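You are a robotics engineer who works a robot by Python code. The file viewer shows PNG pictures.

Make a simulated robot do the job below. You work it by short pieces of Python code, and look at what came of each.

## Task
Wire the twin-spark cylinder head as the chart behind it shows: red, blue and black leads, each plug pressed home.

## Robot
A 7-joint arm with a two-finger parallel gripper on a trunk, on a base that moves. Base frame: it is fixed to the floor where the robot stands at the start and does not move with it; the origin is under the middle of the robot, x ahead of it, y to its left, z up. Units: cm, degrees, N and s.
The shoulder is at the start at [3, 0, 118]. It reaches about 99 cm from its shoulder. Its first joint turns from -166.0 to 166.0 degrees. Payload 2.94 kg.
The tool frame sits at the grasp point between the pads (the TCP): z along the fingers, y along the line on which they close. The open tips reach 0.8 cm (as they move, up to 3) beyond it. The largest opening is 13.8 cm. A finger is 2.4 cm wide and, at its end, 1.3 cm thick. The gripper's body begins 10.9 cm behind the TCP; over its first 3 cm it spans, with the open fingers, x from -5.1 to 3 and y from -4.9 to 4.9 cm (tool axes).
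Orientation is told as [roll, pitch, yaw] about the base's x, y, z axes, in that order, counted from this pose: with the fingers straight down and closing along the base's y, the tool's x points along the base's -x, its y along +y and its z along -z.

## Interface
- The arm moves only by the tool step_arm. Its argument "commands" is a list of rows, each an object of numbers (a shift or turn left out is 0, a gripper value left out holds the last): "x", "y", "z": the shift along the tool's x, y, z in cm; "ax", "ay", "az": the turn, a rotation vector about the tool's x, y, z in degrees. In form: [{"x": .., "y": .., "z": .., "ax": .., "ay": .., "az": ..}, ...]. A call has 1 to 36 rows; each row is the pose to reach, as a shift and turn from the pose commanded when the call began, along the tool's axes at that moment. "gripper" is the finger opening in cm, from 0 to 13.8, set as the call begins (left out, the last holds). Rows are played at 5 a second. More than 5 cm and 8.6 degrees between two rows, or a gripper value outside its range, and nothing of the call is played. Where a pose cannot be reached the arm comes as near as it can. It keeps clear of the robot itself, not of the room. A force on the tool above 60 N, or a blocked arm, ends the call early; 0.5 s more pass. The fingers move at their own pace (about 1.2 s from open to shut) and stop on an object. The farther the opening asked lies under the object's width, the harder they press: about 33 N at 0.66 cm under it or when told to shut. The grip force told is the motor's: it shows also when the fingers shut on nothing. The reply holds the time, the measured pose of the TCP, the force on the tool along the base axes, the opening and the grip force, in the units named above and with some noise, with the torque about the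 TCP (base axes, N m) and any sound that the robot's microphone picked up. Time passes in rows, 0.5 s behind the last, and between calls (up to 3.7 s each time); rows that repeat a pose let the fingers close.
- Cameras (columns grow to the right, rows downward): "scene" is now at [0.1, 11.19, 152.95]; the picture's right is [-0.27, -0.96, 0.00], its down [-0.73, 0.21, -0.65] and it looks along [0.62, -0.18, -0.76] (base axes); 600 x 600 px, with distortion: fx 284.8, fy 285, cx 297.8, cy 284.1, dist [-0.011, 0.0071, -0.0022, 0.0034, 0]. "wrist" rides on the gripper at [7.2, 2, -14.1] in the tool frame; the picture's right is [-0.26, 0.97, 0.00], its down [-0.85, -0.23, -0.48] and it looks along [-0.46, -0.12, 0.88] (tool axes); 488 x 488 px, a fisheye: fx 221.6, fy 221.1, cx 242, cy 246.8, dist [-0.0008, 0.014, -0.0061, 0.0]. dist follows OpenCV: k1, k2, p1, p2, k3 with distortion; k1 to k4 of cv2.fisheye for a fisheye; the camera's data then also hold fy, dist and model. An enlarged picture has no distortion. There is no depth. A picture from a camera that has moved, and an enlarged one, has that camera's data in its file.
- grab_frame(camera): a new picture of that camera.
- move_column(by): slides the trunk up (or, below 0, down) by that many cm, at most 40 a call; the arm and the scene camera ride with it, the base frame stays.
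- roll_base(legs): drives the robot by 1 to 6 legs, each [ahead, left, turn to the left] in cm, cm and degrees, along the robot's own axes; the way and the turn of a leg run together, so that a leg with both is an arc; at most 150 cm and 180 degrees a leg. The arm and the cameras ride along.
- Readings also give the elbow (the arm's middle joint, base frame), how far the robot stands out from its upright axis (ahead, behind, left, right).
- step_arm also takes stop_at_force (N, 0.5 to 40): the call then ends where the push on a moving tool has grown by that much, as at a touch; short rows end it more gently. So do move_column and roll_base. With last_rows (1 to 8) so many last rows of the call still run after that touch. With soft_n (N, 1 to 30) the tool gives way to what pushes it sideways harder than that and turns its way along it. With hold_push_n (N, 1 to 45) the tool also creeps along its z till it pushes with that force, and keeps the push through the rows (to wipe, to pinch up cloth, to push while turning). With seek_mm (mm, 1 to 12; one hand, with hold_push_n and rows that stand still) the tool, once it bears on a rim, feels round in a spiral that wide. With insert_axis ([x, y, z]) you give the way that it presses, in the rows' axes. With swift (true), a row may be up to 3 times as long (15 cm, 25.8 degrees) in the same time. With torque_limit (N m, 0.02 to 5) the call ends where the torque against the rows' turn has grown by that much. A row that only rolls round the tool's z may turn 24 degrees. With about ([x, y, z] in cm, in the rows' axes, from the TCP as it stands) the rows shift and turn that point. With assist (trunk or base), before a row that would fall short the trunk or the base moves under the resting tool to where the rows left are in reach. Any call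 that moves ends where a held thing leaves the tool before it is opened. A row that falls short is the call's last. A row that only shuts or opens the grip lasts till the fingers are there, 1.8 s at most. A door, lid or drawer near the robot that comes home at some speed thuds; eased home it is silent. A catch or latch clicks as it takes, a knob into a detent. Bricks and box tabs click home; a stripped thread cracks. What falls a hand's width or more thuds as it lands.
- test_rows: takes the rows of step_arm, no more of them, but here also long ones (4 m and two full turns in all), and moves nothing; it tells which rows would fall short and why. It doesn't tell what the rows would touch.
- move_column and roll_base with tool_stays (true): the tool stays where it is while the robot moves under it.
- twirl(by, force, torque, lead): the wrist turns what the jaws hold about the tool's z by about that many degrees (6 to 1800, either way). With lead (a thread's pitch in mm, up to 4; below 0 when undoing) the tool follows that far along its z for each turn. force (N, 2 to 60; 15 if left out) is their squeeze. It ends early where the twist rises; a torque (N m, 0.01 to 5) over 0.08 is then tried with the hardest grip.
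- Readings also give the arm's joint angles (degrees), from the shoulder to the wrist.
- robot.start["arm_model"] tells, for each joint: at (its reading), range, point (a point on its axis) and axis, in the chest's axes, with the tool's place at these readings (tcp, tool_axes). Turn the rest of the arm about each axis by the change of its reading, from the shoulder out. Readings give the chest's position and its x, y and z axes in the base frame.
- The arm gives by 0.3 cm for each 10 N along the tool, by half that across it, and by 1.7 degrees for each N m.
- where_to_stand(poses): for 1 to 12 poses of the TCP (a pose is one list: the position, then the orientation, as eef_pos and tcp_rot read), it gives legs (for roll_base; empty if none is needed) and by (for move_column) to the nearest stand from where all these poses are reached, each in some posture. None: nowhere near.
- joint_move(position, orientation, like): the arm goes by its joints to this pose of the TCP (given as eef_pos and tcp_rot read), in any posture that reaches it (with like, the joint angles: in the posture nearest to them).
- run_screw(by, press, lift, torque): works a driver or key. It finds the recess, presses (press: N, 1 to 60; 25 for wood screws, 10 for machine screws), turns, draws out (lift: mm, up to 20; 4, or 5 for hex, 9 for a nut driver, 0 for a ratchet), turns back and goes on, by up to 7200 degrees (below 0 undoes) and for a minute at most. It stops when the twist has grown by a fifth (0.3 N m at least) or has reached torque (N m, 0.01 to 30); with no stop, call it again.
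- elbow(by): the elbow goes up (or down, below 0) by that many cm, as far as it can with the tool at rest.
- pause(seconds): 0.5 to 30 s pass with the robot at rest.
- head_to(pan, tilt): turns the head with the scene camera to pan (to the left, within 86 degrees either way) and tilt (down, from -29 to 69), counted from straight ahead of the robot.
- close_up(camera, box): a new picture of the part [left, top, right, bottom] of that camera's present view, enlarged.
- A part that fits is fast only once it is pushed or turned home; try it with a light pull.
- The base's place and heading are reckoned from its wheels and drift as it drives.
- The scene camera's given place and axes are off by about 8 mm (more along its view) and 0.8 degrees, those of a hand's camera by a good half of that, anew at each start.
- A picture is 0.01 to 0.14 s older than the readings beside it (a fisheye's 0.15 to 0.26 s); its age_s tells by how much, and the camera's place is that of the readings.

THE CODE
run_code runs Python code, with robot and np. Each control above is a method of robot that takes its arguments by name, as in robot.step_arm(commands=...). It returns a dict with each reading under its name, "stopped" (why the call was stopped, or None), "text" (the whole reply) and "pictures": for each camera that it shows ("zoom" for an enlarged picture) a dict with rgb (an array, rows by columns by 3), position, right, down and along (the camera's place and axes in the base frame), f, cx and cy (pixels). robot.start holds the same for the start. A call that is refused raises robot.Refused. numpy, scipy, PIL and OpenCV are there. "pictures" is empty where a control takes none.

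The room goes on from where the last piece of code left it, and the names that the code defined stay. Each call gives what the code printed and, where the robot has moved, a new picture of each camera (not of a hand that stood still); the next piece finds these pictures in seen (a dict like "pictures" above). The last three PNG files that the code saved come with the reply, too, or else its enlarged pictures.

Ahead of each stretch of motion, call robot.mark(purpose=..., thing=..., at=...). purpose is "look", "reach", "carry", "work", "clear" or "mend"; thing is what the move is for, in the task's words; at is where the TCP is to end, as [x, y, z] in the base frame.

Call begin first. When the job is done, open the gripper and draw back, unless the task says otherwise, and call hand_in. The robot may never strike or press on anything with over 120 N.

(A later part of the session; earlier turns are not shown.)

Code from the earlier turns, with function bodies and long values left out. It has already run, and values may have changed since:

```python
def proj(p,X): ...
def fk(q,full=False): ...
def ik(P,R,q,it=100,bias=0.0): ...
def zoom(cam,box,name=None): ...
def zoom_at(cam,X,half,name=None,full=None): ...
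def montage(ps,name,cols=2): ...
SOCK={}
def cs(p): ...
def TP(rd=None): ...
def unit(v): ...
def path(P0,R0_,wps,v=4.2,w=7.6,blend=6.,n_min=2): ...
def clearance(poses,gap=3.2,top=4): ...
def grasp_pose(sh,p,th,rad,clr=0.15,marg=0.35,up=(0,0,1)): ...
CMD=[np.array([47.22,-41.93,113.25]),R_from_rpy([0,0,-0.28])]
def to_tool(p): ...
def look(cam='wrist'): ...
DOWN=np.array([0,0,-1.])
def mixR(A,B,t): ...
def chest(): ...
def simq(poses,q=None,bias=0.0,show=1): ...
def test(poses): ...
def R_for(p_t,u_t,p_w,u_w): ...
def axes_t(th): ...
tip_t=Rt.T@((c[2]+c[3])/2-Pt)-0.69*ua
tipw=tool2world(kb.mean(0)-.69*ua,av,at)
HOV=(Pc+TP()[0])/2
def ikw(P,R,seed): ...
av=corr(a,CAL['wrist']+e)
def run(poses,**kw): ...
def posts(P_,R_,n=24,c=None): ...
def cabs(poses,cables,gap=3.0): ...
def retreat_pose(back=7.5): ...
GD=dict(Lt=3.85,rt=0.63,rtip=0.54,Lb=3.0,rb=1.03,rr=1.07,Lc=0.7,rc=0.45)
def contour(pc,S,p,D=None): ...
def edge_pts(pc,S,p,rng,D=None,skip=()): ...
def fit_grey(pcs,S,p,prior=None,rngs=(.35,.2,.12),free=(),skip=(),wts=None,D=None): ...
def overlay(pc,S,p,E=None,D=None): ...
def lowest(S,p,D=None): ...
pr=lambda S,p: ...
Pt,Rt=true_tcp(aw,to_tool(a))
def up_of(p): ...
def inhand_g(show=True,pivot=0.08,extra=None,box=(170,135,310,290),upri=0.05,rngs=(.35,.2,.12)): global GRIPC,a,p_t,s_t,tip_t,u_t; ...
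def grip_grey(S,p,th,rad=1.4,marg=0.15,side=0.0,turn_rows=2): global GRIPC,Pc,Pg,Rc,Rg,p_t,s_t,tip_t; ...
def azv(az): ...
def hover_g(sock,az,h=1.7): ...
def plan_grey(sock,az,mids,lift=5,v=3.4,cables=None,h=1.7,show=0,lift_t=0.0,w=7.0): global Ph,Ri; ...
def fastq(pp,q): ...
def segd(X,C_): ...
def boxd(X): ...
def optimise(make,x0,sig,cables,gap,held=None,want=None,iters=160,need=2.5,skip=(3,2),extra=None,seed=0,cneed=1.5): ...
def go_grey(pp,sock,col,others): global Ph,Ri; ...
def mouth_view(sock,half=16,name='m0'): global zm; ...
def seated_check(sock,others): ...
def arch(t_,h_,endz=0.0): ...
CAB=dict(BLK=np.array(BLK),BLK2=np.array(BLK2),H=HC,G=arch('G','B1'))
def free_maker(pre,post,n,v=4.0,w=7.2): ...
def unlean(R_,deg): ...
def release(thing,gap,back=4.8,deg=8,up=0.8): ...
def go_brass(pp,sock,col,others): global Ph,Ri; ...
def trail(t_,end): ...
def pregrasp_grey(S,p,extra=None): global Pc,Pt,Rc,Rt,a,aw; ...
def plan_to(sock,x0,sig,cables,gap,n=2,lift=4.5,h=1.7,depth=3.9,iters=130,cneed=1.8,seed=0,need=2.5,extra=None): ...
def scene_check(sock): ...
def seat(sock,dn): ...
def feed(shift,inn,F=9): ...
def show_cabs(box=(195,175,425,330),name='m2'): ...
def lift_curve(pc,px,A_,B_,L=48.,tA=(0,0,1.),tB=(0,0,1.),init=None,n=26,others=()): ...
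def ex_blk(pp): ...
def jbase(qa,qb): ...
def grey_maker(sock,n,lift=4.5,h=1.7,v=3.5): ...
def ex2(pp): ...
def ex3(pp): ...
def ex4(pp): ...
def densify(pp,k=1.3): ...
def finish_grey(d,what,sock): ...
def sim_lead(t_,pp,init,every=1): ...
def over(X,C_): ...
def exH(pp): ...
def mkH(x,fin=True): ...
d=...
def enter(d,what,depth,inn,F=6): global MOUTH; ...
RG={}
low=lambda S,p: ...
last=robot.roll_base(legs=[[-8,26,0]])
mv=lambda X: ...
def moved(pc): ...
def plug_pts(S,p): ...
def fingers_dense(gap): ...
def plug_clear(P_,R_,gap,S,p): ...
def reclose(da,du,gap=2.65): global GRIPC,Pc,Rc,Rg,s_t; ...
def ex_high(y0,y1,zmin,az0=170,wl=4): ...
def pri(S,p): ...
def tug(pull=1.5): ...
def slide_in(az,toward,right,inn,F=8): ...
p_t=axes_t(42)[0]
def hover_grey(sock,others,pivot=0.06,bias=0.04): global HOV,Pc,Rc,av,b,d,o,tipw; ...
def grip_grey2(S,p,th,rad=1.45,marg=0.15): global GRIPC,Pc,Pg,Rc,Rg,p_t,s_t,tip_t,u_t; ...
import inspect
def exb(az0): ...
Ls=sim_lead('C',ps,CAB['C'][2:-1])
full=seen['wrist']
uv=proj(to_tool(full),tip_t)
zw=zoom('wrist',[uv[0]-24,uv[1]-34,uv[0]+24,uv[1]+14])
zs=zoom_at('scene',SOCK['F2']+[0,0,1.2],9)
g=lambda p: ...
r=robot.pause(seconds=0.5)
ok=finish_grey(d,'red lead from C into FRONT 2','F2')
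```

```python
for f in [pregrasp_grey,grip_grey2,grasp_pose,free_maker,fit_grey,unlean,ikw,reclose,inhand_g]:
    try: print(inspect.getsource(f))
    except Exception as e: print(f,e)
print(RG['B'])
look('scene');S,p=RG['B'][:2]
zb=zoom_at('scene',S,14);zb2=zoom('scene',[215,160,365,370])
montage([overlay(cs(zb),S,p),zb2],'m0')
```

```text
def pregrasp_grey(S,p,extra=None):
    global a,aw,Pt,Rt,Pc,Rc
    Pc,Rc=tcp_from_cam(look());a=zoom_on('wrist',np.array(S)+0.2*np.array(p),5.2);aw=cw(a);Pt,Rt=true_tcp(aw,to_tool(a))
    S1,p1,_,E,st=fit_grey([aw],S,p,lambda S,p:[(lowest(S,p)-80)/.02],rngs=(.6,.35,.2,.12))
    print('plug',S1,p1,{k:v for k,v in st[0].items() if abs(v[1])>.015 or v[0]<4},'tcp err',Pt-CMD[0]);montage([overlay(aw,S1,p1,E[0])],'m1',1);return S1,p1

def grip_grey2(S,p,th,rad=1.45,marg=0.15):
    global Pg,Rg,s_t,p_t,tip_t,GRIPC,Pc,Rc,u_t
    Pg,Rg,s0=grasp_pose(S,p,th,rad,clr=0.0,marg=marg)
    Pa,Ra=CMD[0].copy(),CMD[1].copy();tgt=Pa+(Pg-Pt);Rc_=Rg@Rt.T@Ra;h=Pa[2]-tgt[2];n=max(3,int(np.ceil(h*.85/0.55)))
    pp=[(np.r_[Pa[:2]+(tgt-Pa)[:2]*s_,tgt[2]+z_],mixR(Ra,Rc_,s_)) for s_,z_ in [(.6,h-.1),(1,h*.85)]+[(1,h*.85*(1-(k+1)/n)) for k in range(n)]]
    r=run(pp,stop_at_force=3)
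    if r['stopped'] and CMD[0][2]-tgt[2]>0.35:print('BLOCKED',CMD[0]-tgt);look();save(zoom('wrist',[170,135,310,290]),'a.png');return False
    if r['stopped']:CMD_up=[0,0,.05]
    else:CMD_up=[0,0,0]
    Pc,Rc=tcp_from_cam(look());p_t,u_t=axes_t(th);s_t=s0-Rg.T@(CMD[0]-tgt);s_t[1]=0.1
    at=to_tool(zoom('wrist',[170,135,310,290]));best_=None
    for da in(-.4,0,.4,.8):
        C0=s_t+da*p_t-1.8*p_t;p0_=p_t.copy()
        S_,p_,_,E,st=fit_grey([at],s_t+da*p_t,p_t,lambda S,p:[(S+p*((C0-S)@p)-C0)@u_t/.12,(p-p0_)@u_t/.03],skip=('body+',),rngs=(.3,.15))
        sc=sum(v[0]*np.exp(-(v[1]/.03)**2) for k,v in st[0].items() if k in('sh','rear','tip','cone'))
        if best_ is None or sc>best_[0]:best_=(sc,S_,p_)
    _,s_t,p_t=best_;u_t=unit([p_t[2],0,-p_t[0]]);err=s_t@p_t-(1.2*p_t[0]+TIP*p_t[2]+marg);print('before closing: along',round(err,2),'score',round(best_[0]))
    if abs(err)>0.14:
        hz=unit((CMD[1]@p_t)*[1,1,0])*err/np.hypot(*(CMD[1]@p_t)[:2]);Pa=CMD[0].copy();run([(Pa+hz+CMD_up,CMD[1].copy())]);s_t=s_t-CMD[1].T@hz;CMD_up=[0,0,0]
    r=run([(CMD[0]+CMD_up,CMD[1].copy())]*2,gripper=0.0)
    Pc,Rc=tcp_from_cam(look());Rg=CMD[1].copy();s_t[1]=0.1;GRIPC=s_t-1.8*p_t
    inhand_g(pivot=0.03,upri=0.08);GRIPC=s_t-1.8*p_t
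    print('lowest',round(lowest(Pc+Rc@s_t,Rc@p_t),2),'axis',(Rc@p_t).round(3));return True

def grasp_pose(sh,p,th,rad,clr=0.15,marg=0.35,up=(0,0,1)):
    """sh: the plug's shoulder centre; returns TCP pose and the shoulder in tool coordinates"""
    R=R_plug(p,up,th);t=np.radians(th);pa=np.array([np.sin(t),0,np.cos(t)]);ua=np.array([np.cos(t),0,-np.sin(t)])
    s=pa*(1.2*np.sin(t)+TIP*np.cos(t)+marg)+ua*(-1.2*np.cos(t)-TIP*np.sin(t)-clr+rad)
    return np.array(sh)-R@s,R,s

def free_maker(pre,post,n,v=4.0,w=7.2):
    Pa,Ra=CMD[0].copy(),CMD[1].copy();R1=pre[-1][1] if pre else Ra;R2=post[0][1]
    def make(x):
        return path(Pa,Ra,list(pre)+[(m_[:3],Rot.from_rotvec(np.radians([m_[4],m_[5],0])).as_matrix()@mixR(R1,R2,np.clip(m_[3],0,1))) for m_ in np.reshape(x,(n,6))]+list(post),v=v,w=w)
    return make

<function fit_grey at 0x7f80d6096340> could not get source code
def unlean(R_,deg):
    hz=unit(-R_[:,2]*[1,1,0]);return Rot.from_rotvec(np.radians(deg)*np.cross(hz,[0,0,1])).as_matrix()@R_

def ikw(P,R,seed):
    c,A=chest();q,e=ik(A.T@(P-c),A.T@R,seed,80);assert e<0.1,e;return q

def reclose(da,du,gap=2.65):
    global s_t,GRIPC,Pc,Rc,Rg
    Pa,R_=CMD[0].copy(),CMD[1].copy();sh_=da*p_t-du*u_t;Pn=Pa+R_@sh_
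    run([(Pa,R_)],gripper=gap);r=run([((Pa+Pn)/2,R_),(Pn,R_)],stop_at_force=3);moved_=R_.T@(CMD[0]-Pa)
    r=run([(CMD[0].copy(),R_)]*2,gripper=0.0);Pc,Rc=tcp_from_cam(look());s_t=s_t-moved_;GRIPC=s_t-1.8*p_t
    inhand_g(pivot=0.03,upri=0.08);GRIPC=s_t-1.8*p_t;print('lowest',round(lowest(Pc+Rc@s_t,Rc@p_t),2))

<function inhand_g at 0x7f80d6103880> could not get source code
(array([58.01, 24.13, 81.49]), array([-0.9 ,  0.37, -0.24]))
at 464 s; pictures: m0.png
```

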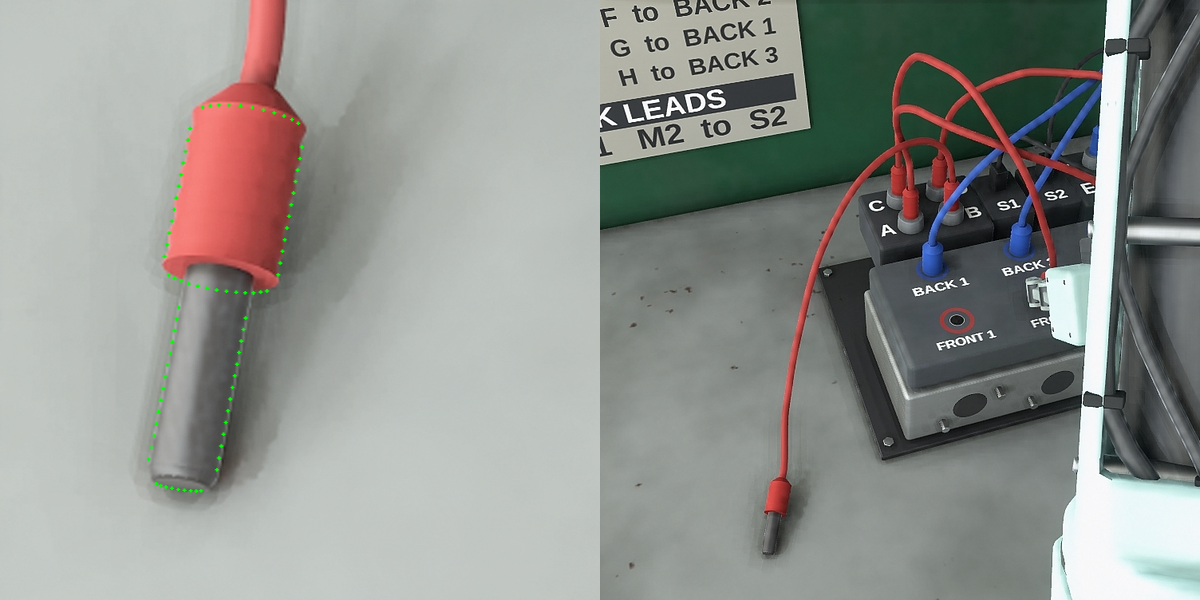

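```python
CAB['C']=np.r_[[SOCK['C']],sim_lead('C',[(CMD[0],CMD[1])]*3,Ls[-1])[-1],[SOCK['F2']]]
print(np.round(CAB['C'],1).tolist())
S,p=RG['B'][:2]
for th in (42,45,48):
    Pg_,Rg_,s0=grasp_pose(S,p,th,1.5,clr=0.0,marg=0.17);pt_,ut_=axes_t(th);tp_=s0+3.9*pt_
    print('th',th,'grasp q',ikw(Pg_,Rg_,np.array([-11,60,3,70,18,82,35.])).round(),Pg_,clearance([(Pg_,Rg_)],2.2,1))
    for az in (180,190,200,210,220):
        Ri_=R_for(pt_,ut_,DOWN,azv(az));o_=[]
        for h in (4.7,1.7,-3.9):
            c,A=chest();P_=SOCK['F1']+[0,0,h]-Ri_@tp_;q,e=ik(A.T@(P_-c),A.T@Ri_,np.array([14,25,-19,137,-45,-40,25.]),80);o_.append((q.round().tolist(),round(e,1)))
        print('  ',az,o_[0],o_[2])
```

```text
[[88.4, 3.1, 93.5], [88.4, 3.1, 97.1], [88.4, 3.0, 99.1], [88.3, 3.0, 101.1], [88.1, 2.9, 103.1], [87.7, 2.7, 105.0], [87.1, 2.4, 106.9], [86.4, 2.0, 108.7], [85.4, 1.5, 110.4], [84.2, 0.8, 111.9], [82.8, 0.1, 113.1], [81.2, -0.7, 114.0], [79.5, -1.6, 114.5], [77.7, -2.6, 114.6], [76.0, -3.5, 114.4], [74.3, -4.4, 113.7], [72.8, -5.2, 112.7], [71.4, -5.9, 111.4], [70.3, -6.5, 109.8], [69.5, -6.9, 108.0], [68.8, -7.3, 106.2], [68.4, -7.5, 104.2], [68.2, -7.6, 102.3], [68.1, -7.6, 100.3], [68.1, -7.6, 98.3], [68.2, -7.6, 96.3], [68.3, -7.5, 94.5], [68.5, -7.4, 92.7], [68.5, -7.5, 92.5]]
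th 42 grasp q [-5. 61.  2. 85. 15. 66. 19.] [60.55 23.08 83.56] [((0.5, 0), ('finger', 'table'))]
   180 ([6.0, 11.0, -12.0, 139.0, -51.0, -17.0, 39.0], np.float64(0.0)) ([2.0, 27.0, -16.0, 140.0, -31.0, -32.0, 20.0], np.float64(0.0))
   190 ([12.0, 13.0, -11.0, 136.0, -75.0, -24.0, 50.0], np.float64(0.0)) ([9.0, 28.0, -15.0, 137.0, -50.0, -35.0, 25.0], np.float64(0.0))
   200 ([16.0, 15.0, -12.0, 133.0, -90.0, -32.0, 53.0], np.float64(0.0)) ([14.0, 29.0, -14.0, 133.0, -68.0, -38.0, 29.0], np.float64(0.0))
   210 ([18.0, 18.0, -14.0, 128.0, -101.0, -41.0, 54.0], np.float64(0.0)) ([18.0, 32.0, -14.0, 128.0, -83.0, -42.0, 33.0], np.float64(0.0))
   220 ([19.0, 22.0, -15.0, 122.0, -110.0, -49.0, 53.0], np.float64(0.0)) ([20.0, 34.0, -14.0, 122.0, -96.0, -47.0, 36.0], np.float64(0.0))
th 45 grasp q [-5. 58.  2. 88. 15. 62. 19.] [60.48 23.11 83.62] [((0.5, 0), ('finger', 'table'))]
   180 ([3.0, 12.0, -15.0, 141.0, -42.0, -22.0, 30.0], np.float64(0.0)) ([2.0, 28.0, -16.0, 142.0, -28.0, -38.0, 17.0], np.float64(0.0))
   190 ([11.0, 13.0, -13.0, 138.0, -66.0, -28.0, 40.0], np.float64(0.0)) ([9.0, 29.0, -15.0, 139.0, -47.0, -40.0, 21.0], np.float64(0.0))
   200 ([16.0, 16.0, -13.0, 134.0, -84.0, -35.0, 46.0], np.float64(0.0)) ([15.0, 31.0, -15.0, 135.0, -64.0, -43.0, 24.0], np.float64(0.0))
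   210 ([19.0, 19.0, -14.0, 129.0, -96.0, -43.0, 48.0], np.float64(0.0)) ([18.0, 33.0, -15.0, 129.0, -80.0, -46.0, 28.0], np.float64(0.0))
   220 ([21.0, 23.0, -15.0, 123.0, -106.0, -51.0, 48.0], np.float64(0.0)) ([21.0, 36.0, -15.0, 123.0, -93.0, -51.0, 32.0], np.float64(0.0))
th 48 grasp q [-6. 56.  2. 91. 14. 58. 20.] [60.41 23.14 83.66] [((0.5, 0), ('finger', 'table'))]
   180 ([3.0, 13.0, -16.0, 143.0, -37.0, -27.0, 24.0], np.float64(0.0)) ([3.0, 30.0, -16.0, 143.0, -26.0, -44.0, 14.0], np.float64(0.0))
   190 ([11.0, 14.0, -14.0, 140.0, -60.0, -32.0, 33.0], np.float64(0.0)) ([9.0, 31.0, -16.0, 140.0, -44.0, -46.0, 17.0], np.float64(0.0))
   200 ([17.0, 17.0, -14.0, 136.0, -78.0, -39.0, 39.0], np.float64(0.0)) ([15.0, 33.0, -16.0, 136.0, -61.0, -47.0, 21.0], np.float64(0.0))
   210 ([20.0, 20.0, -14.0, 130.0, -92.0, -46.0, 42.0], np.float64(0.0)) ([19.0, 35.0, -15.0, 130.0, -77.0, -50.0, 24.0], np.float64(0.0))
   220 ([22.0, 24.0, -15.0, 123.0, -102.0, -54.0, 43.0], np.float64(0.0)) ([22.0, 37.0, -15.0, 123.0, -90.0, -54.0, 28.0], np.float64(0.0))
at 464 s; pictures: none, as the robot has not moved
```

```python
TH=45
Pg,Rg,s0=grasp_pose(S,p,TH,1.5,clr=0.0,marg=0.17)
pre=[(CMD[0]-5.5*CMD[1][:,2]+[0,0,.5],unlean(CMD[1],3),1.5)]
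post=[(Pg+[0,0,7.0],Rg,2.5),(Pg+[0,0,2.9],Rg)]
wantq=ikw(Pg+[0,0,2.9],Rg,np.array([-5,58,2,88,15,62,19.]))
C_=dict(CAB)
outs=[]
for seed,x0 in enumerate([[60,4,103,.25,0,0, 59,17,99,.7,0,0],[60,4,103,.25,-10,0, 59,17,99,.7,-5,0],[61,5,102,.3,10,0, 60,17,98,.75,5,0]]):
    outs.append(optimise(free_maker(pre,post,2),x0,[1.5,2,1.5,.06,6,6]*2,C_,2.85,want=wantq,iters=130,skip=(4,3),seed=seed,cneed=1.8))
```

```text
cost 1754 rows 22 margins [125.  50.  98.   6.  11.  30.   0.] max step 15.0 q2 min 20.0 end q [ -39.   68.  -49.   89. -124.  -84.  172.] box 4.4 cable 5.0
[57.79, -0.38, 98.08, 0.31, 31.75, -7.6, 53.75, 17.6, 97.31, 0.82, 7.29, 14.51]
cost 665 rows 17 margins [148.  63. 127.   5. 116.  48. 144.] max step 13.0 q2 min 16.0 end q [-4. 55.  4. 89. 13. 64. 21.] box 2.6 cable 5.8
[63.14, 7.68, 97.96, 0.25, -12.07, 12.48, 61.29, 17.12, 97.56, 0.73, -8.18, 5.39]
cost 1730 rows 23 margins [125.  50.  97.   6.  10.  29.   0.] max step 14.0 q2 min 21.0 end q [ -39.   68.  -49.   89. -124.  -84.  172.] box 2.7 cable 3.0
[59.22, -1.2, 95.69, 0.3, 30.77, -6.17, 60.0, 12.83, 96.36, 0.82, 2.33, 17.27]
at 464 s; pictures: none, as the robot has not moved
```

```python
pp,xx=optimise(free_maker(pre,post,2),outs[1][1],[1,1.5,1.2,.05,5,5]*2,C_,2.85,want=wantq,iters=150,skip=(4,3),seed=7,cneed=2.2,need=3.3)
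pp=densify(pp,1.15);qs=simq(pp,show=1);print(clearance(pp[3:],2.85),cabs(pp[3:],C_,2.85))
```

```text
cost 653 rows 17 margins [148.  63. 127.   5. 116.  48. 143.] max step 14.0 q2 min 16.0 end q [-3. 55.  5. 89. 12. 64. 22.] box 3.4 cable 4.9
[65.67, 4.68, 100.02, 0.34, -13.96, 1.24, 60.55, 17.49, 96.75, 0.63, -5.39, 20.24]
0 [66. -7. 97.] [ 15.  31. -19. 138. -42. -43.  21.] 0.0 elbow [ 39.   5. 148.]
1 [64. -7. 98.] [ 16.  26. -20. 140. -46. -40.  24.] 0.0 elbow [ 37.   5. 149.]
2 [64. -6. 99.] [ 13.  20. -20. 141. -46. -32.  26.] 0.0 elbow [ 34.   7. 151.]
3 [ 64.  -4. 100.] [  7.  17. -18. 141. -42. -21.  27.] 0.0 elbow [ 33.   8. 152.]
4 [ 64.  -1. 100.] [ -0.  16. -18. 138. -35.  -9.  27.] 0.0 elbow [ 32.  10. 152.]
5 [ 65.   1. 100.] [ -9.  16. -19. 134. -29.   2.  27.] 0.0 elbow [ 32.  12. 152.]
6 [ 65.   3. 100.] [-12.  17. -17. 129. -26.  13.  29.] 0.0 elbow [ 33.  13. 152.]
7 [ 65.   5. 100.] [-11.  19. -13. 125. -22.  22.  28.] 0.0 elbow [ 34.  13. 151.]
8 [65.  7. 99.] [-10.  21.  -9. 120. -18.  30.  27.] 0.0 elbow [ 35.  14. 151.]
9 [64.  9. 99.] [ -9.  23.  -6. 116. -14.  38.  25.] 0.0 elbow [ 36.  14. 150.]
10 [63. 11. 98.] [ -9.  26.  -4. 112. -10.  44.  24.] 0.0 elbow [ 38.  14. 149.]
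11 [62. 13. 98.] [ -8.  29.  -3. 108.  -6.  51.  23.] 0.0 elbow [ 40.  14. 148.]
12 [62. 15. 97.] [ -8.  32.  -1. 104.  -3.  57.  23.] 0.0 elbow [ 41.  14. 147.]
13 [61. 16. 97.] [ -7.  36.  -0. 100.  -1.  62.  23.] 0.0 elbow [ 43.  14. 145.]
14 [61. 18. 96.] [-6. 40.  1. 97.  3. 66. 23.] 0.0 elbow [ 45.  14. 144.]
15 [61. 20. 94.] [-5. 44.  3. 94.  7. 67. 23.] 0.0 elbow [ 47.  14. 142.]
16 [60. 22. 91.] [-4. 48.  4. 92. 10. 67. 23.] 0.0 elbow [ 48.  13. 140.]
17 [60. 23. 89.] [-3. 52.  5. 90. 12. 66. 22.] 0.0 elbow [ 50.  13. 138.]
18 [60. 23. 87.] [-3. 54.  5. 90. 12. 65. 22.] 0.0 elbow [ 50.  13. 137.]
19 [60. 23. 87.] [-3. 55.  5. 89. 12. 64. 22.] 0.0 elbow [ 51.  13. 136.]
[((3.3, 7), ('finger', 'head')), ((3.4, 16), ('finger', 'table')), ((6.3, 9), ('finger', 'block')), ((6.9, 16), ('body', 'head'))] {'BLK': (15.1, 0), 'BLK2': (23.2, 0), 'H': (15.0, 0), 'G': (8.3, 2), 'F': (9.7, 0), 'E': (23.1, 0), 'A': (7.7, 0), 'C': (2.3, 0), 'D': (17.2, 0), 'B': (1.9, 16)}
at 464 s; pictures: none, as the robot has not moved
```

```python
pre=release('red lead from C in FRONT 2',2.85,back=5.5,deg=3,up=0.5)
pp=densify(free_maker(pre,post,2)(xx),1.15)
if test(pp):
    robot.mark(purpose='reach',thing='red lead from B, grey plug',at=[float(x) for x in Pg])
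    r=run(pp)
    if not r['stopped']:
        S1,p1=pregrasp_grey(S,p)
```

```text
t 464.8 P [67.14, -7.31, 95.32] rpy [-0.4, -49.2, -3.6] F [-0.6, -0.3, -0.9] gap 2.83 0.1 q [ 14.  34. -19. 136. -39. -45.  20.] err [ 0.09  0.06 -0.01] 0.38 chest [16.19, 11.29, 118.21]
  > joints allow a turn about the tool's z of: [310.0, -270.0]
TEST: every row is in reach
t 469.3 P [60.43, 23.22, 86.45] rpy [-0.2, 31.5, -22.6] F [-0.2, 0.2, -0.7] gap 2.83 0.0 q [-3. 55.  5. 89. 12. 64. 22.] err [-0.05  0.11 -0.07] 0.21 chest [16.23, 11.31, 118.17]
  > joints allow a turn about the tool's z of: [180.0, -240.0]
plug [58.27 23.97 81.39] [-0.91  0.36 -0.21] {'body-': (12, -0.02), 'cone': (5, 0.03)} tcp err [ 0.03 -0.03 -0.08]
at 469 s; pictures: scene, wrist, m1.png
```

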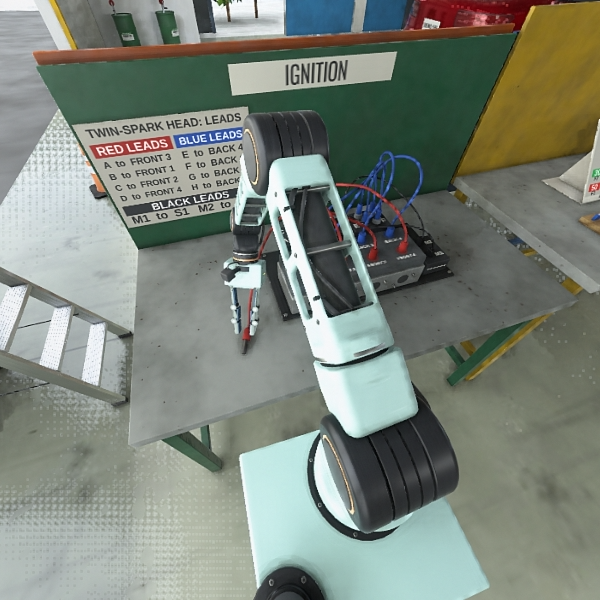

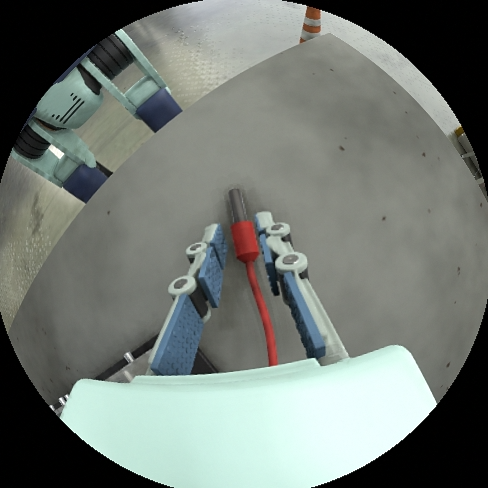

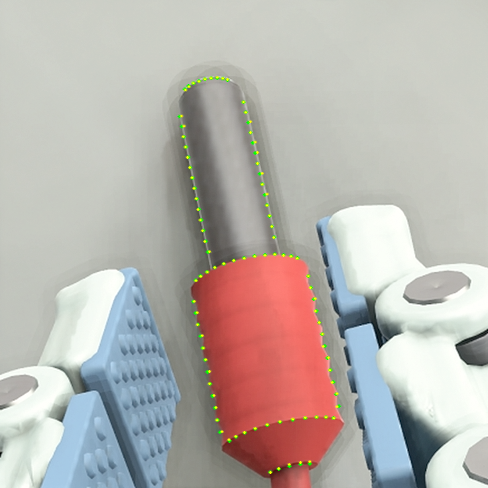

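```python
r=robot.pause(seconds=0.5)
S1,p1=pregrasp_grey(S1,p1)
Pg_,Rg_,s0=grasp_pose(S1,p1,TH,1.5,clr=0.0,marg=0.17);print(Pg_-Pt,clearance([(Pg_,Rg_)],2.2,1),clearance([(Pg_,Rg_)],2.85,1))
```

```text
plug [58.3  24.03 81.37] [-0.91  0.36 -0.2 ] {'body-': (12, -0.02), 'cone': (5, 0.03)} tcp err [ 0.03 -0.05 -0.06]
[ 0.35 -0.06 -3.06] [((0.3, 0), ('finger', 'table'))] [((0.3, 0), ('finger', 'table'))]
at 470 s; pictures: scene, wrist, m1.png
```

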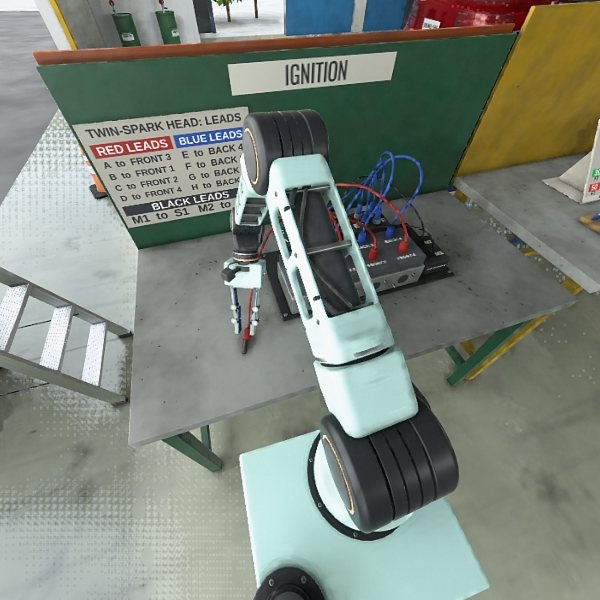

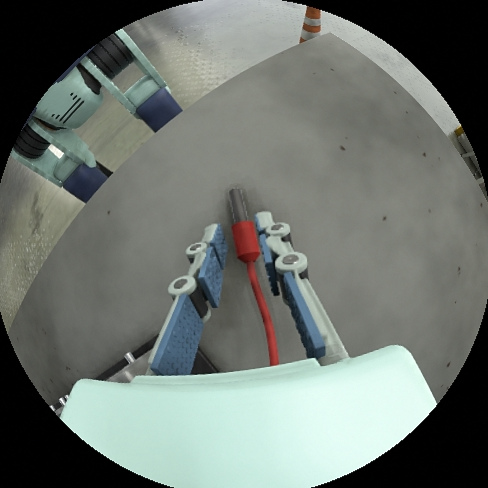

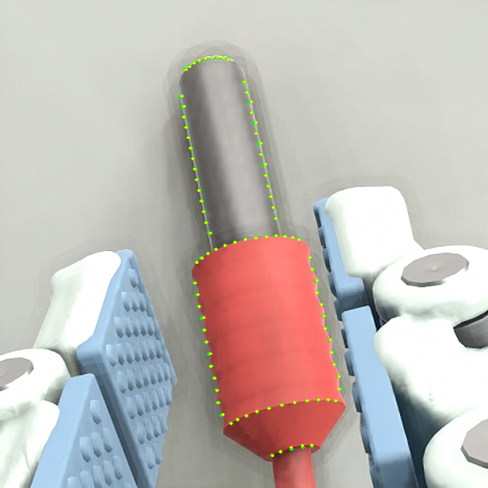

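```python
ok=grip_grey2(S1,p1,TH,rad=1.5,marg=0.17);print(ok)
```

```text
t 471.7 P [60.8, 23.16, 83.48] rpy [0.0, 33.7, -22.1] F [-1.4, -0.2, 0.3] gap 2.83 0.0 q [-3. 61.  5. 84. 12. 66. 21.] err [-0.03  0.11  0.03] 0.48 chest [16.23, 11.31, 118.17]
  > joints allow a turn about the tool's z of: [180.0, -240.0]
before closing: along 0.05 score 34
t 472.7 P [60.78, 23.16, 83.46] rpy [0.4, 33.8, -21.5] F [-0.6, 0.9, 0.1] gap 2.21 32.6 q [-3. 61.  6. 84. 12. 66. 20.] err [-0.05  0.11  0.01] 0.36 chest [16.24, 11.31, 118.17]
  > mean force: [0.27, 0.02, 0.17]
  > joints allow a turn about the tool's z of: [180.0, -240.0]
in hand: theta 44.5 skew -1.2 shoulder a 3.12 u -1.42 y 0.10 lead 2.94 tip [3.91 0.02 6.01] {'tube-': (14, 0.03), 'cone': (5, -0.04)}
lowest 80.08 axis [-0.92  0.34 -0.2 ]
True
at 473 s; pictures: scene, wrist, m1.png
```

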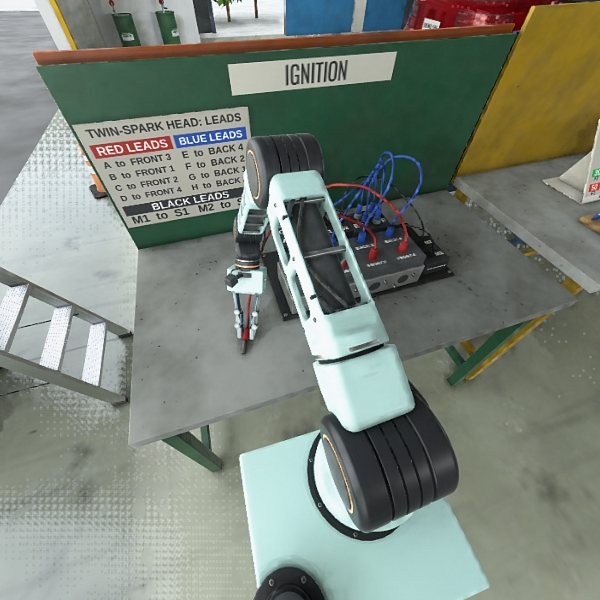

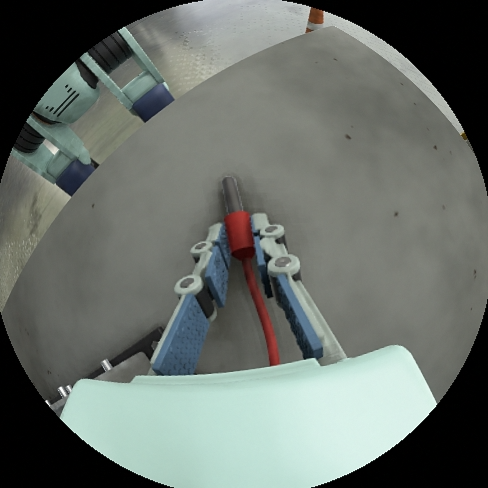

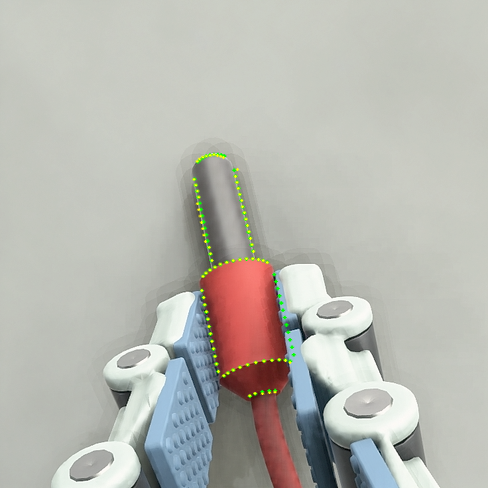

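```python
BASE=None;VERT=3.0; C_={k:v for k,v in CAB.items() if k!='B'}
res={}
for seed,x0 in enumerate([[188, 58,21,93,.35,-5,8, 64,8,99.5,.8,-15,5],[185, 57,21,93,.3,0,0, 64,9,99.5,.75,-8,5],[192, 58,20,94,.4,-10,10, 66,8,99.5,.8,-20,7]]):
    res[seed]=plan_to('F1',x0,[3]+[1.5,2,1.2,.05,5,5]*2,C_,2.2,extra=ex_high(5,12,97.5,x0[0]),iters=140,seed=seed)
```

```text
cost 927 rows 23 margins [138.  58. 122.   8.  99.  48. 127.] max step 13.0 q2 min 8.0 end q [ -0.  31. -25. 139. -48. -42.  27.] box 4.3 cable 5.7
[187.46, 57.99, 21.58, 91.61, 0.42, -9.93, 5.19, 65.56, 12.55, 98.26, 0.8, -16.8, -1.03]
{'BLK': (16.9, 16), 'BLK2': (23.7, 16), 'H': (18.1, 19), 'G': (5.8, 16), 'F': (9.9, 18), 'E': (26.6, 16), 'A': (6.7, 15), 'C': (6.1, 16), 'D': (16.6, 15)} end clearance [((0.1, 0), ('finger', 'head')), ((3.6, 0), ('finger', 'block')), ((4.4, 0), ('finger', 'studs'))]
cost 847 rows 22 margins [154.  58. 130.   5. 137.  48. 147.] max step 13.0 q2 min 11.0 end q [ -2.  28. -17. 142. -19. -36.  18.] box 4.3 cable 4.5
[173.54, 58.09, 18.68, 92.61, 0.22, -4.29, -3.39, 70.05, 8.38, 99.31, 0.7, -12.85, 9.26]
{'BLK': (17.1, 14), 'BLK2': (24.1, 15), 'H': (18.6, 17), 'G': (5.0, 11), 'F': (10.2, 17), 'E': (26.9, 14), 'A': (6.1, 10), 'C': (6.5, 14), 'D': (15.9, 10)} end clearance [((0.1, 0), ('finger', 'head')), ((3.6, 0), ('finger', 'block')), ((4.4, 0), ('finger', 'studs'))]
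cost 1160 rows 23 margins [ 79.  58.  81.  14. 110.  47.  60.] max step 23.0 q2 min 20.0 end q [  84.   57.   65.  133.   46.  -12. -112.] box 4.3 cable 2.4
[200.92, 61.97, 19.88, 91.67, 0.32, 0.68, 9.44, 73.19, 7.97, 99.21, 0.84, -7.46, 24.48]
{'BLK': (16.4, 17), 'BLK2': (22.7, 11), 'H': (17.7, 19), 'G': (2.9, 11), 'F': (9.5, 19), 'E': (24.8, 11), 'A': (2.1, 10), 'C': (4.5, 11), 'D': (12.2, 10)} end clearance [((0.1, 0), ('finger', 'head')), ((3.6, 0), ('finger', 'block')), ((4.5, 0), ('finger', 'studs'))]
at 473 s; pictures: none, as the robot has not moved
```

```python
ps=densify(res[0][0],1.25)
qs=simq(ps,show=2)
print([np.round(P_+R_@tip_t,1).tolist() for P_,R_ in ps])
print('tip box clearance',[round(boxd(np.array([P_+R_@(tip_t-k*p_t) for k in range(7)])),1) for P_,R_ in ps])
Ls=sim_lead('B',ps,CAB['B'][2:-1])
for i in range(0,len(Ls),3):
    X=np.array(Ls[i]);print(i,'top',X[:,2].max().round(1),'overA',over(X,CAB['A']),'overC',over(X,CAB['C']),'overG',over(X,CAB['G']),'dist A',round(segd(X[3:],CAB['A']),1))
print(np.round(Ls[-1],1).tolist())
```

```text
0 [61. 23. 84.] [-3. 60.  5. 85. 12. 65. 20.] 0.0 elbow [ 52.  13. 133.]
2 [61. 23. 85.] [-3. 59.  5. 85. 12. 66. 21.] 0.0 elbow [ 52.  13. 134.]
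4 [61. 23. 87.] [-3. 57.  5. 86. 12. 67. 21.] 0.0 elbow [ 51.  13. 135.]
6 [61. 23. 90.] [-5. 49.  5. 92.  9. 64. 22.] 0.0 elbow [ 49.  14. 139.]
8 [62. 22. 93.] [-9. 40.  3. 99.  5. 57. 23.] 0.0 elbow [ 45.  15. 143.]
10 [62. 21. 96.] [-13.  32.   1. 106.  -1.  50.  25.] 0.0 elbow [ 41.  16. 147.]
12 [63. 20. 99.] [-17.  25.  -2. 112.  -7.  43.  27.] 0.0 elbow [ 37.  16. 149.]
14 [ 64.  18. 101.] [-20.  19.  -6. 119. -16.  34.  30.] 0.0 elbow [ 34.  16. 151.]
16 [ 65.  16. 103.] [-24.  14. -11. 126. -28.  25.  36.] 0.0 elbow [ 30.  15. 152.]
18 [ 66.  13. 105.] [-26.  10. -18. 132. -41.  13.  42.] 0.0 elbow [ 28.  14. 153.]
20 [ 66.   8. 105.] [-17.   8. -22. 138. -52.  -4.  43.] 0.0 elbow [ 28.  13. 153.]
22 [ 67.   3. 104.] [ -1.  12. -21. 139. -63. -23.  44.] 0.0 elbow [ 30.  10. 153.]
24 [ 67.   2. 102.] [  1.  18. -23. 139. -60. -32.  38.] 0.0 elbow [ 33.  10. 152.]
25 [ 67.   2. 101.] [  1.  19. -23. 139. -58. -33.  37.] 0.0 elbow [ 34.  10. 151.]
[[54.7, 25.5, 80.8], [54.7, 25.5, 81.3], [54.7, 25.5, 81.9], [54.7, 25.5, 82.8], [54.7, 25.5, 83.9], [54.9, 25.3, 85.3], [55.3, 24.7, 86.4], [55.8, 24.0, 87.4], [56.3, 23.4, 88.5], [56.9, 22.7, 89.6], [57.6, 21.9, 90.6], [58.4, 20.9, 91.6], [59.3, 19.8, 92.5], [60.3, 18.6, 93.5], [61.3, 17.3, 94.4], [62.4, 16.0, 95.3], [63.5, 14.7, 96.2], [64.5, 13.3, 97.0], [65.4, 11.6, 97.5], [66.2, 9.7, 97.7], [66.9, 7.6, 97.6], [67.5, 5.4, 97.4], [68.0, 3.6, 97.0], [68.2, 2.6, 96.2], [68.2, 2.5, 95.0], [68.2, 2.5, 94.2]]
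tip box clearance [np.float64(0.8), np.float64(1.3), np.float64(1.9), np.float64(2.8), np.float64(3.9), np.float64(5.3), np.float64(6.4), np.float64(7.4), np.float64(8.5), np.float64(9.6), np.float64(10.6), np.float64(11.6), np.float64(11.7), np.float64(10.7), np.float64(9.3), np.float64(8.1), np.float64(7.1), np.float64(6.4), np.float64(5.7), np.float64(5.3), np.float64(5.1), np.float64(4.9), np.float64(4.5), np.float64(3.7), np.float64(2.5), np.float64(1.7)]
0 top 105.4 overA [-5.7] overC [-10.5] overG [] dist A 3.0
3 top 106.2 overA [-4.9] overC [-10.1] overG [] dist A 2.9
6 top 108.4 overA [-3.3] overC [-9.1] overG [] dist A 2.2
9 top 110.9 overA [-1.1] overC [-7.7] overG [] dist A 0.8
12 top 113.8 overA [1.5] overC [-5.8] overG [] dist A 0.9
15 top 116.6 overA [4.7] overC [-2.7] overG [] dist A 3.2
18 top 118.9 overA [7.3] overC [1.0] overG [] dist A 5.3
21 top 119.9 overA [8.0] overC [3.6] overG [22.6] dist A 5.5
24 top 118.8 overA [6.7] overC [2.4] overG [15.3] dist A 5.4
[[84.2, -1.9, 97.1], [84.2, -1.9, 99.1], [84.3, -1.9, 101.1], [84.4, -1.9, 103.1], [84.4, -1.9, 105.1], [84.4, -1.9, 107.1], [84.1, -1.9, 109.1], [83.6, -1.7, 111.0], [82.9, -1.5, 112.9], [81.9, -1.3, 114.6], [80.7, -0.9, 116.1], [79.1, -0.5, 117.2], [77.3, 0.0, 118.0], [75.4, 0.5, 118.3], [73.5, 1.1, 118.2], [71.7, 1.6, 117.5], [70.1, 2.0, 116.4], [68.7, 2.4, 115.0], [67.7, 2.7, 113.3], [67.0, 2.9, 111.4], [66.7, 3.0, 109.4], [66.6, 3.0, 107.4], [66.7, 3.0, 105.5], [67.0, 2.9, 103.5], [67.4, 2.8, 101.5], [67.8, 2.7, 99.8], [68.1, 2.6, 98.0]]
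at 473 s; pictures: none, as the robot has not moved
```

```python
Pe,Re=ps[-1];ps2=ps[:-1]+[(Pe+[0,0,z_],Re) for z_ in(.25,.06,0)]
ok=go_grey(ps2,'F1','red',[]);print(ok,last['joint angles'],last['wrist_force'])
if ok:e_=scene_check('F1')
```

```text
TEST: every row is in reach
t 478.4 P [66.99, 2.22, 101.1] rpy [1.8, -44.5, 6.2] F [0.0, -0.6, -0.8] gap 2.21 32.8 q [  0.  19. -24. 139. -58. -33.  37.] err [ 0.15  0.03 -0.12] 0.12 chest [16.24, 11.31, 118.17]
  > joints allow a turn about the tool's z of: [310.0, -270.0]
F1 92 [-0.06  0.02]; 
in hand: theta 45.0 skew -1.0 shoulder a 3.12 u -1.44 y 0.08 lead 2.93 tip [3.95 0.01 5.98] {}
view err [-0.01  0.03  0.01 -0.02 -0.01 -0.  ] res 0.1
d [-0.12 -0.08 -1.57] plug axis [-0.01  0.   -1.  ] scene px of tip [178.51 230.49]
True [0.2, 19.3, -23.8, 139.0, -57.7, -32.7, 36.8] [0.0, -0.6, -0.8]
scene offset [ 0.03 -0.    0.  ] 66
tip shift by scene [-0.21  0.03  0.08] along ray -0.22 [{'tube+': (14, 0.02), 'tube-': (13, -0.01), 'tip': (8, 0.01)}]
at 478 s; pictures: scene, wrist, obs.png, m1.png, m0.png
```

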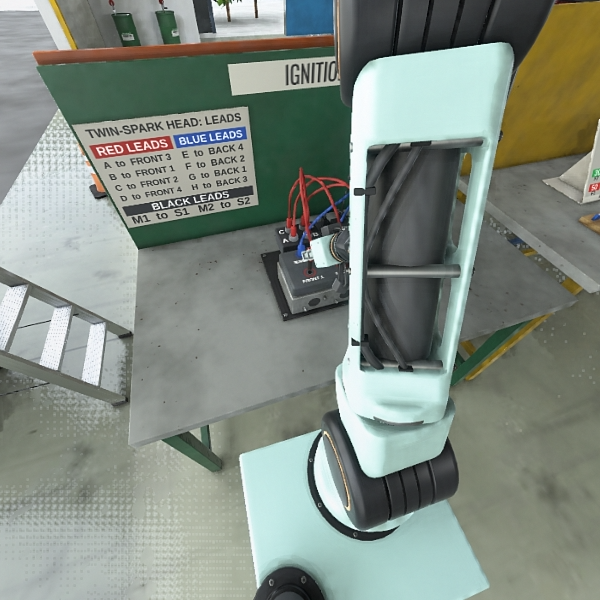

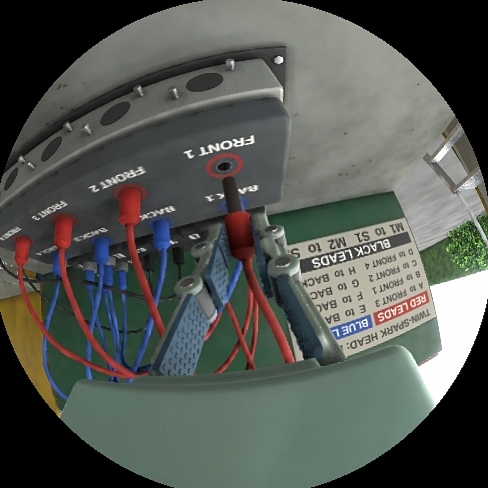

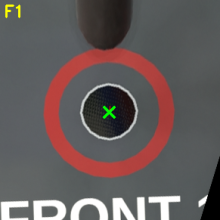

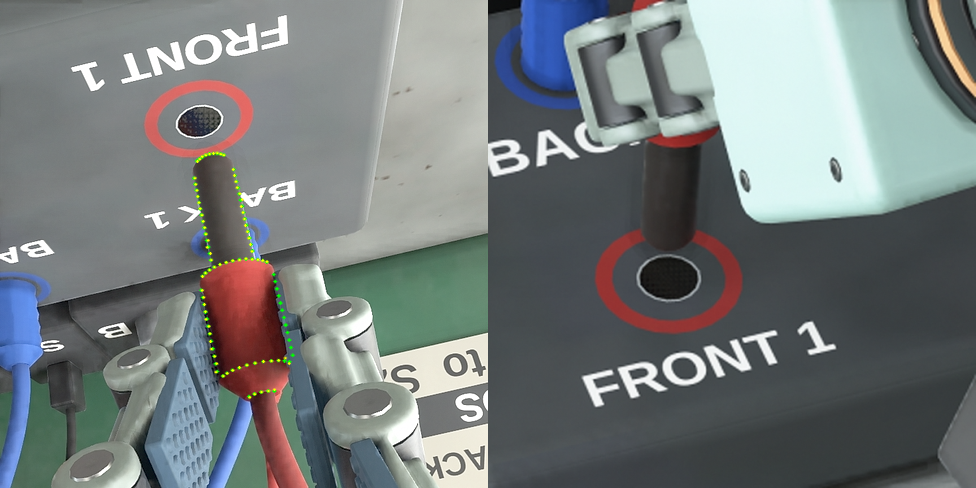

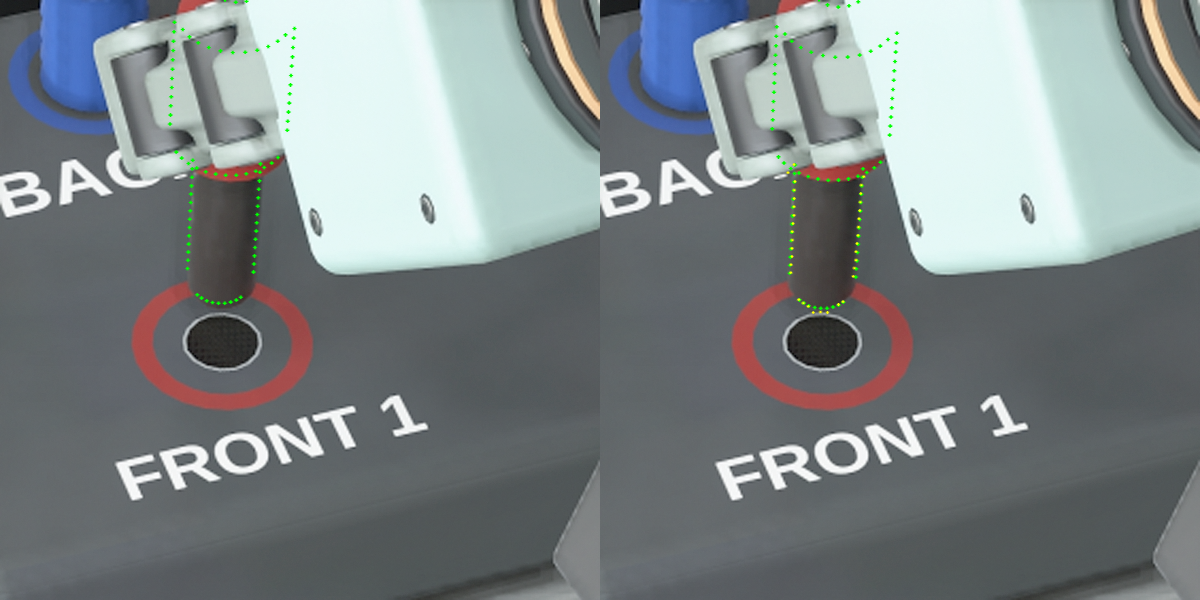

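```python
ok=finish_grey(d-0.35*e_,'red lead from B into FRONT 1','F1');print(ok)
```

```text
t 481.1 P [66.84, 2.19, 97.72] rpy [1.9, -44.7, 6.0] F [1.1, 1.9, 3.9] gap 2.21 32.3 q [  0.  26. -24. 139. -51. -39.  30.] err [0.04 0.09 0.  ] 0.32 chest [16.23, 11.33, 118.18]
  > joints allow a turn about the tool's z of: [310.0, -270.0]
in by 1.82
t 483.6 P [66.8, 2.24, 95.61] rpy [1.8, -45.5, 6.3] F [-0.7, 1.8, 24.5] gap 2.21 32.6 q [  1.  31. -24. 139. -47. -43.  26.] err [0.   0.14 0.92] 1.03 chest [15.95, 11.22, 118.2]
  > joints allow a turn about the tool's z of: [310.0, -270.0]
  > heard: snap
in by 3.9 of 3.9
t 484.5 P [67.06, 2.15, 95.71] rpy [1.8, -44.2, 6.2] F [1.2, 1.4, -5.5] gap 2.21 32.4 q [  0.  30. -24. 139. -48. -41.  28.] err [ 0.26  0.05 -0.23] 0.3 chest [16.39, 11.23, 118.09]
  > mean force: [2.68, 1.46, -4.85]
  > joints allow a turn about the tool's z of: [310.0, -270.0]
pull -4.85 rose 0.1
seated True
True
at 485 s; pictures: scene, wrist, m0.png
```

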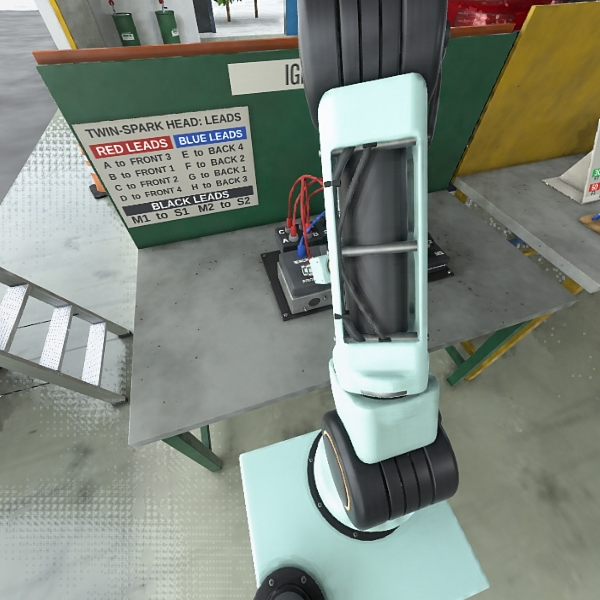

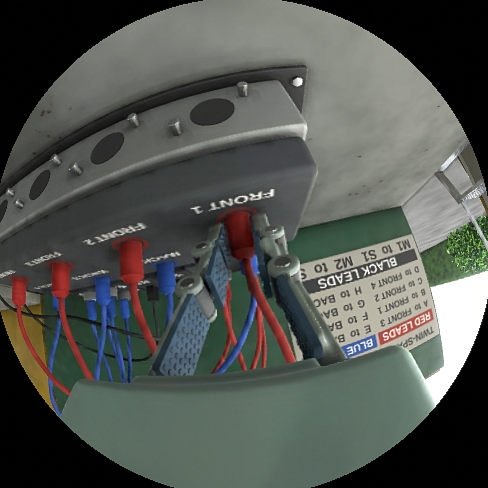

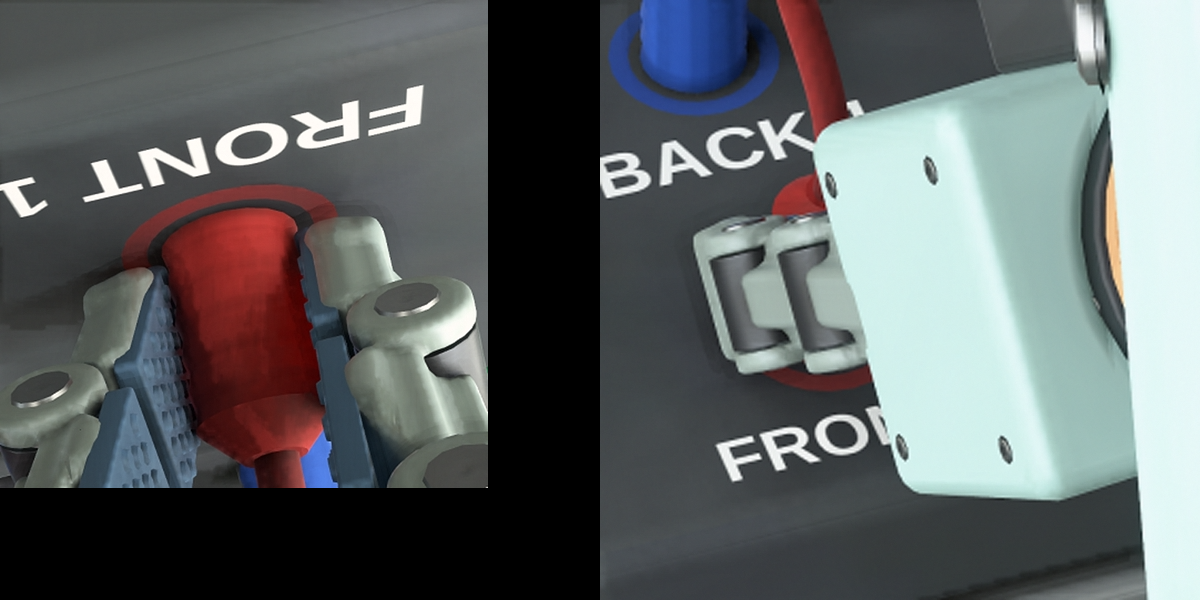

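```python
CAB['B']=np.r_[[SOCK['B']],sim_lead('B',[(CMD[0],CMD[1])]*3,Ls[-1])[-1],[SOCK['F1']]]
cam_=np.array(seen['scene']['position']);c,A=chest()
def links(q):
    J=[A@x+c for x in fk(q,True)[2]];return J
print(np.round(links(np.array(last['joint angles']))))
def segseg(a0,a1,b0,b1):
    t=np.linspace(0,1,40)[:,None];X=a0+t*(a1-a0);v=b1-b0;s=np.clip((X-b0)@v/(v@v),0,1)[:,None];return np.linalg.norm(X-b0-s*v,axis=1).min()
def occl(q,P_):
    J=links(q);segs=[(J[1],J[3]),(J[3],J[5]),(J[5],P_)]
    return {k:round(min(segseg(cam_,SOCK[k]+[0,0,2],a_,b_) for a_,b_ in segs),1) for k in('F1','B1','A','C','F2','F4','M1')}
print('B grasp',occl(np.array([-3,55,5,89,12,64,22.]),np.array([60.4,23.2,86.5])))
print('C grasp',occl(np.array([-11,77,3,46,18,82,35.]),np.array([72.3,32.5,83.4])))
print('F2',occl(np.array([14,34,-19,136,-39,-45,20.]),np.array([67.1,-7.3,95.3])))
pre=[(CMD[0]-5.5*CMD[1][:,2]+[0,0,.5],unlean(CMD[1],3),1.5)]
for Pf in ([56,30,102],[54,38,102],[50,42,102]):
  for az,th in((150,30),(130,35),(110,40)):
    pt_,ut_=axes_t(th);Rf=R_for(pt_,ut_,DOWN,azv(az))
    pp=path(CMD[0],CMD[1],pre+[(np.array([62,10,102.]),mixR(pre[0][1],Rf,.35)),(np.array(Pf,float),Rf)],v=4,w=7)
    q,em=fastq(pp,np.array(last['joint angles']));print(Pf,az,th,len(pp),q[-1].round(),'q4max',q[:,3].max().round(),'travel',np.abs(np.diff(q,axis=0)).sum().round(),round(em,1),occl(q[-1],np.array(Pf,float)))
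```

```text
[[ 19.  11. 104.]
 [ 19.  11. 118.]
 [ 25.  11. 127.]
 [ 40.  10. 148.]
 [ 45.   6. 138.]
 [ 48.  -1. 115.]
 [ 53.   0. 110.]]
B grasp {'F1': np.float64(2.0), 'B1': np.float64(2.1), 'A': np.float64(2.3), 'C': np.float64(2.5), 'F2': np.float64(2.2), 'F4': np.float64(8.9), 'M1': np.float64(11.1)}
C grasp {'F1': np.float64(4.1), 'B1': np.float64(4.5), 'A': np.float64(5.1), 'C': np.float64(5.3), 'F2': np.float64(8.5), 'F4': np.float64(15.2), 'M1': np.float64(17.0)}
F2 {'F1': np.float64(8.5), 'B1': np.float64(9.4), 'A': np.float64(10.2), 'C': np.float64(10.5), 'F2': np.float64(0.8), 'F4': np.float64(0.1), 'M1': np.float64(2.7)}
[56, 30, 102] 150 30 11 [-112.   61.  -89.  130.   56.   43.   23.] q4max 147.0 travel 592.0 0.5 {'F1': np.float64(19.7), 'B1': np.float64(21.0), 'A': np.float64(22.1), 'C': np.float64(22.5), 'F2': np.float64(20.4), 'F4': np.float64(21.8), 'M1': np.float64(21.6)}
[56, 30, 102] 130 35 12 [-80.  27. -36. 121. 152. -45. -63.] q4max 147.0 travel 634.0 1.6 {'F1': np.float64(6.1), 'B1': np.float64(6.3), 'A': np.float64(6.5), 'C': np.float64(6.6), 'F2': np.float64(7.4), 'F4': np.float64(9.4), 'M1': np.float64(10.0)}
[56, 30, 102] 110 40 15 [-76.  35. -34. 109. 160. -60. -53.] q4max 147.0 travel 641.0 2.2 {'F1': np.float64(9.2), 'B1': np.float64(9.6), 'A': np.float64(10.0), 'C': np.float64(10.2), 'F2': np.float64(10.8), 'F4': np.float64(13.4), 'M1': np.float64(14.2)}
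[54, 38, 102] 150 30 14 [-116.   68.  -89.  120.   54.   53.   35.] q4max 147.0 travel 650.0 0.8 {'F1': np.float64(20.9), 'B1': np.float64(22.6), 'A': np.float64(24.1), 'C': np.float64(24.6), 'F2': np.float64(21.0), 'F4': np.float64(21.9), 'M1': np.float64(21.6)}
[54, 38, 102] 130 35 14 [-83.  32. -32. 110. 158. -53. -61.] q4max 147.0 travel 654.0 1.7 {'F1': np.float64(9.0), 'B1': np.float64(9.3), 'A': np.float64(9.6), 'C': np.float64(9.7), 'F2': np.float64(10.2), 'F4': np.float64(12.2), 'M1': np.float64(12.8)}
[54, 38, 102] 110 40 15 [-78.  41. -30.  97. 164. -69. -50.] q4max 147.0 travel 665.0 2.2 {'F1': np.float64(11.3), 'B1': np.float64(11.9), 'A': np.float64(12.5), 'C': np.float64(12.7), 'F2': np.float64(12.9), 'F4': np.float64(15.6), 'M1': np.float64(16.3)}
[50, 42, 102] 150 30 15 [-122.   73.  -91.  117.   54.   59.   42.] q4max 147.0 travel 717.0 1.2 {'F1': np.float64(21.3), 'B1': np.float64(23.3), 'A': np.float64(25.0), 'C': np.float64(25.7), 'F2': np.float64(21.0), 'F4': np.float64(21.9), 'M1': np.float64(21.6)}
[50, 42, 102] 130 35 15 [-89.  34. -31. 107. 161. -58. -58.] q4max 147.0 travel 653.0 1.9 {'F1': np.float64(10.3), 'B1': np.float64(10.7), 'A': np.float64(11.1), 'C': np.float64(11.2), 'F2': np.float64(11.5), 'F4': np.float64(13.2), 'M1': np.float64(13.6)}
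[50, 42, 102] 110 40 16 [-80.  41. -24.  94. 164. -74. -45.] q4max 147.0 travel 680.0 2.2 {'F1': np.float64(12.0), 'B1': np.float64(12.6), 'A': np.float64(13.2), 'C': np.float64(13.4), 'F2': np.float64(13.4), 'F4': np.float64(16.0), 'M1': np.float64(16.7)}
at 485 s; pictures: none, as the robot has not moved
```

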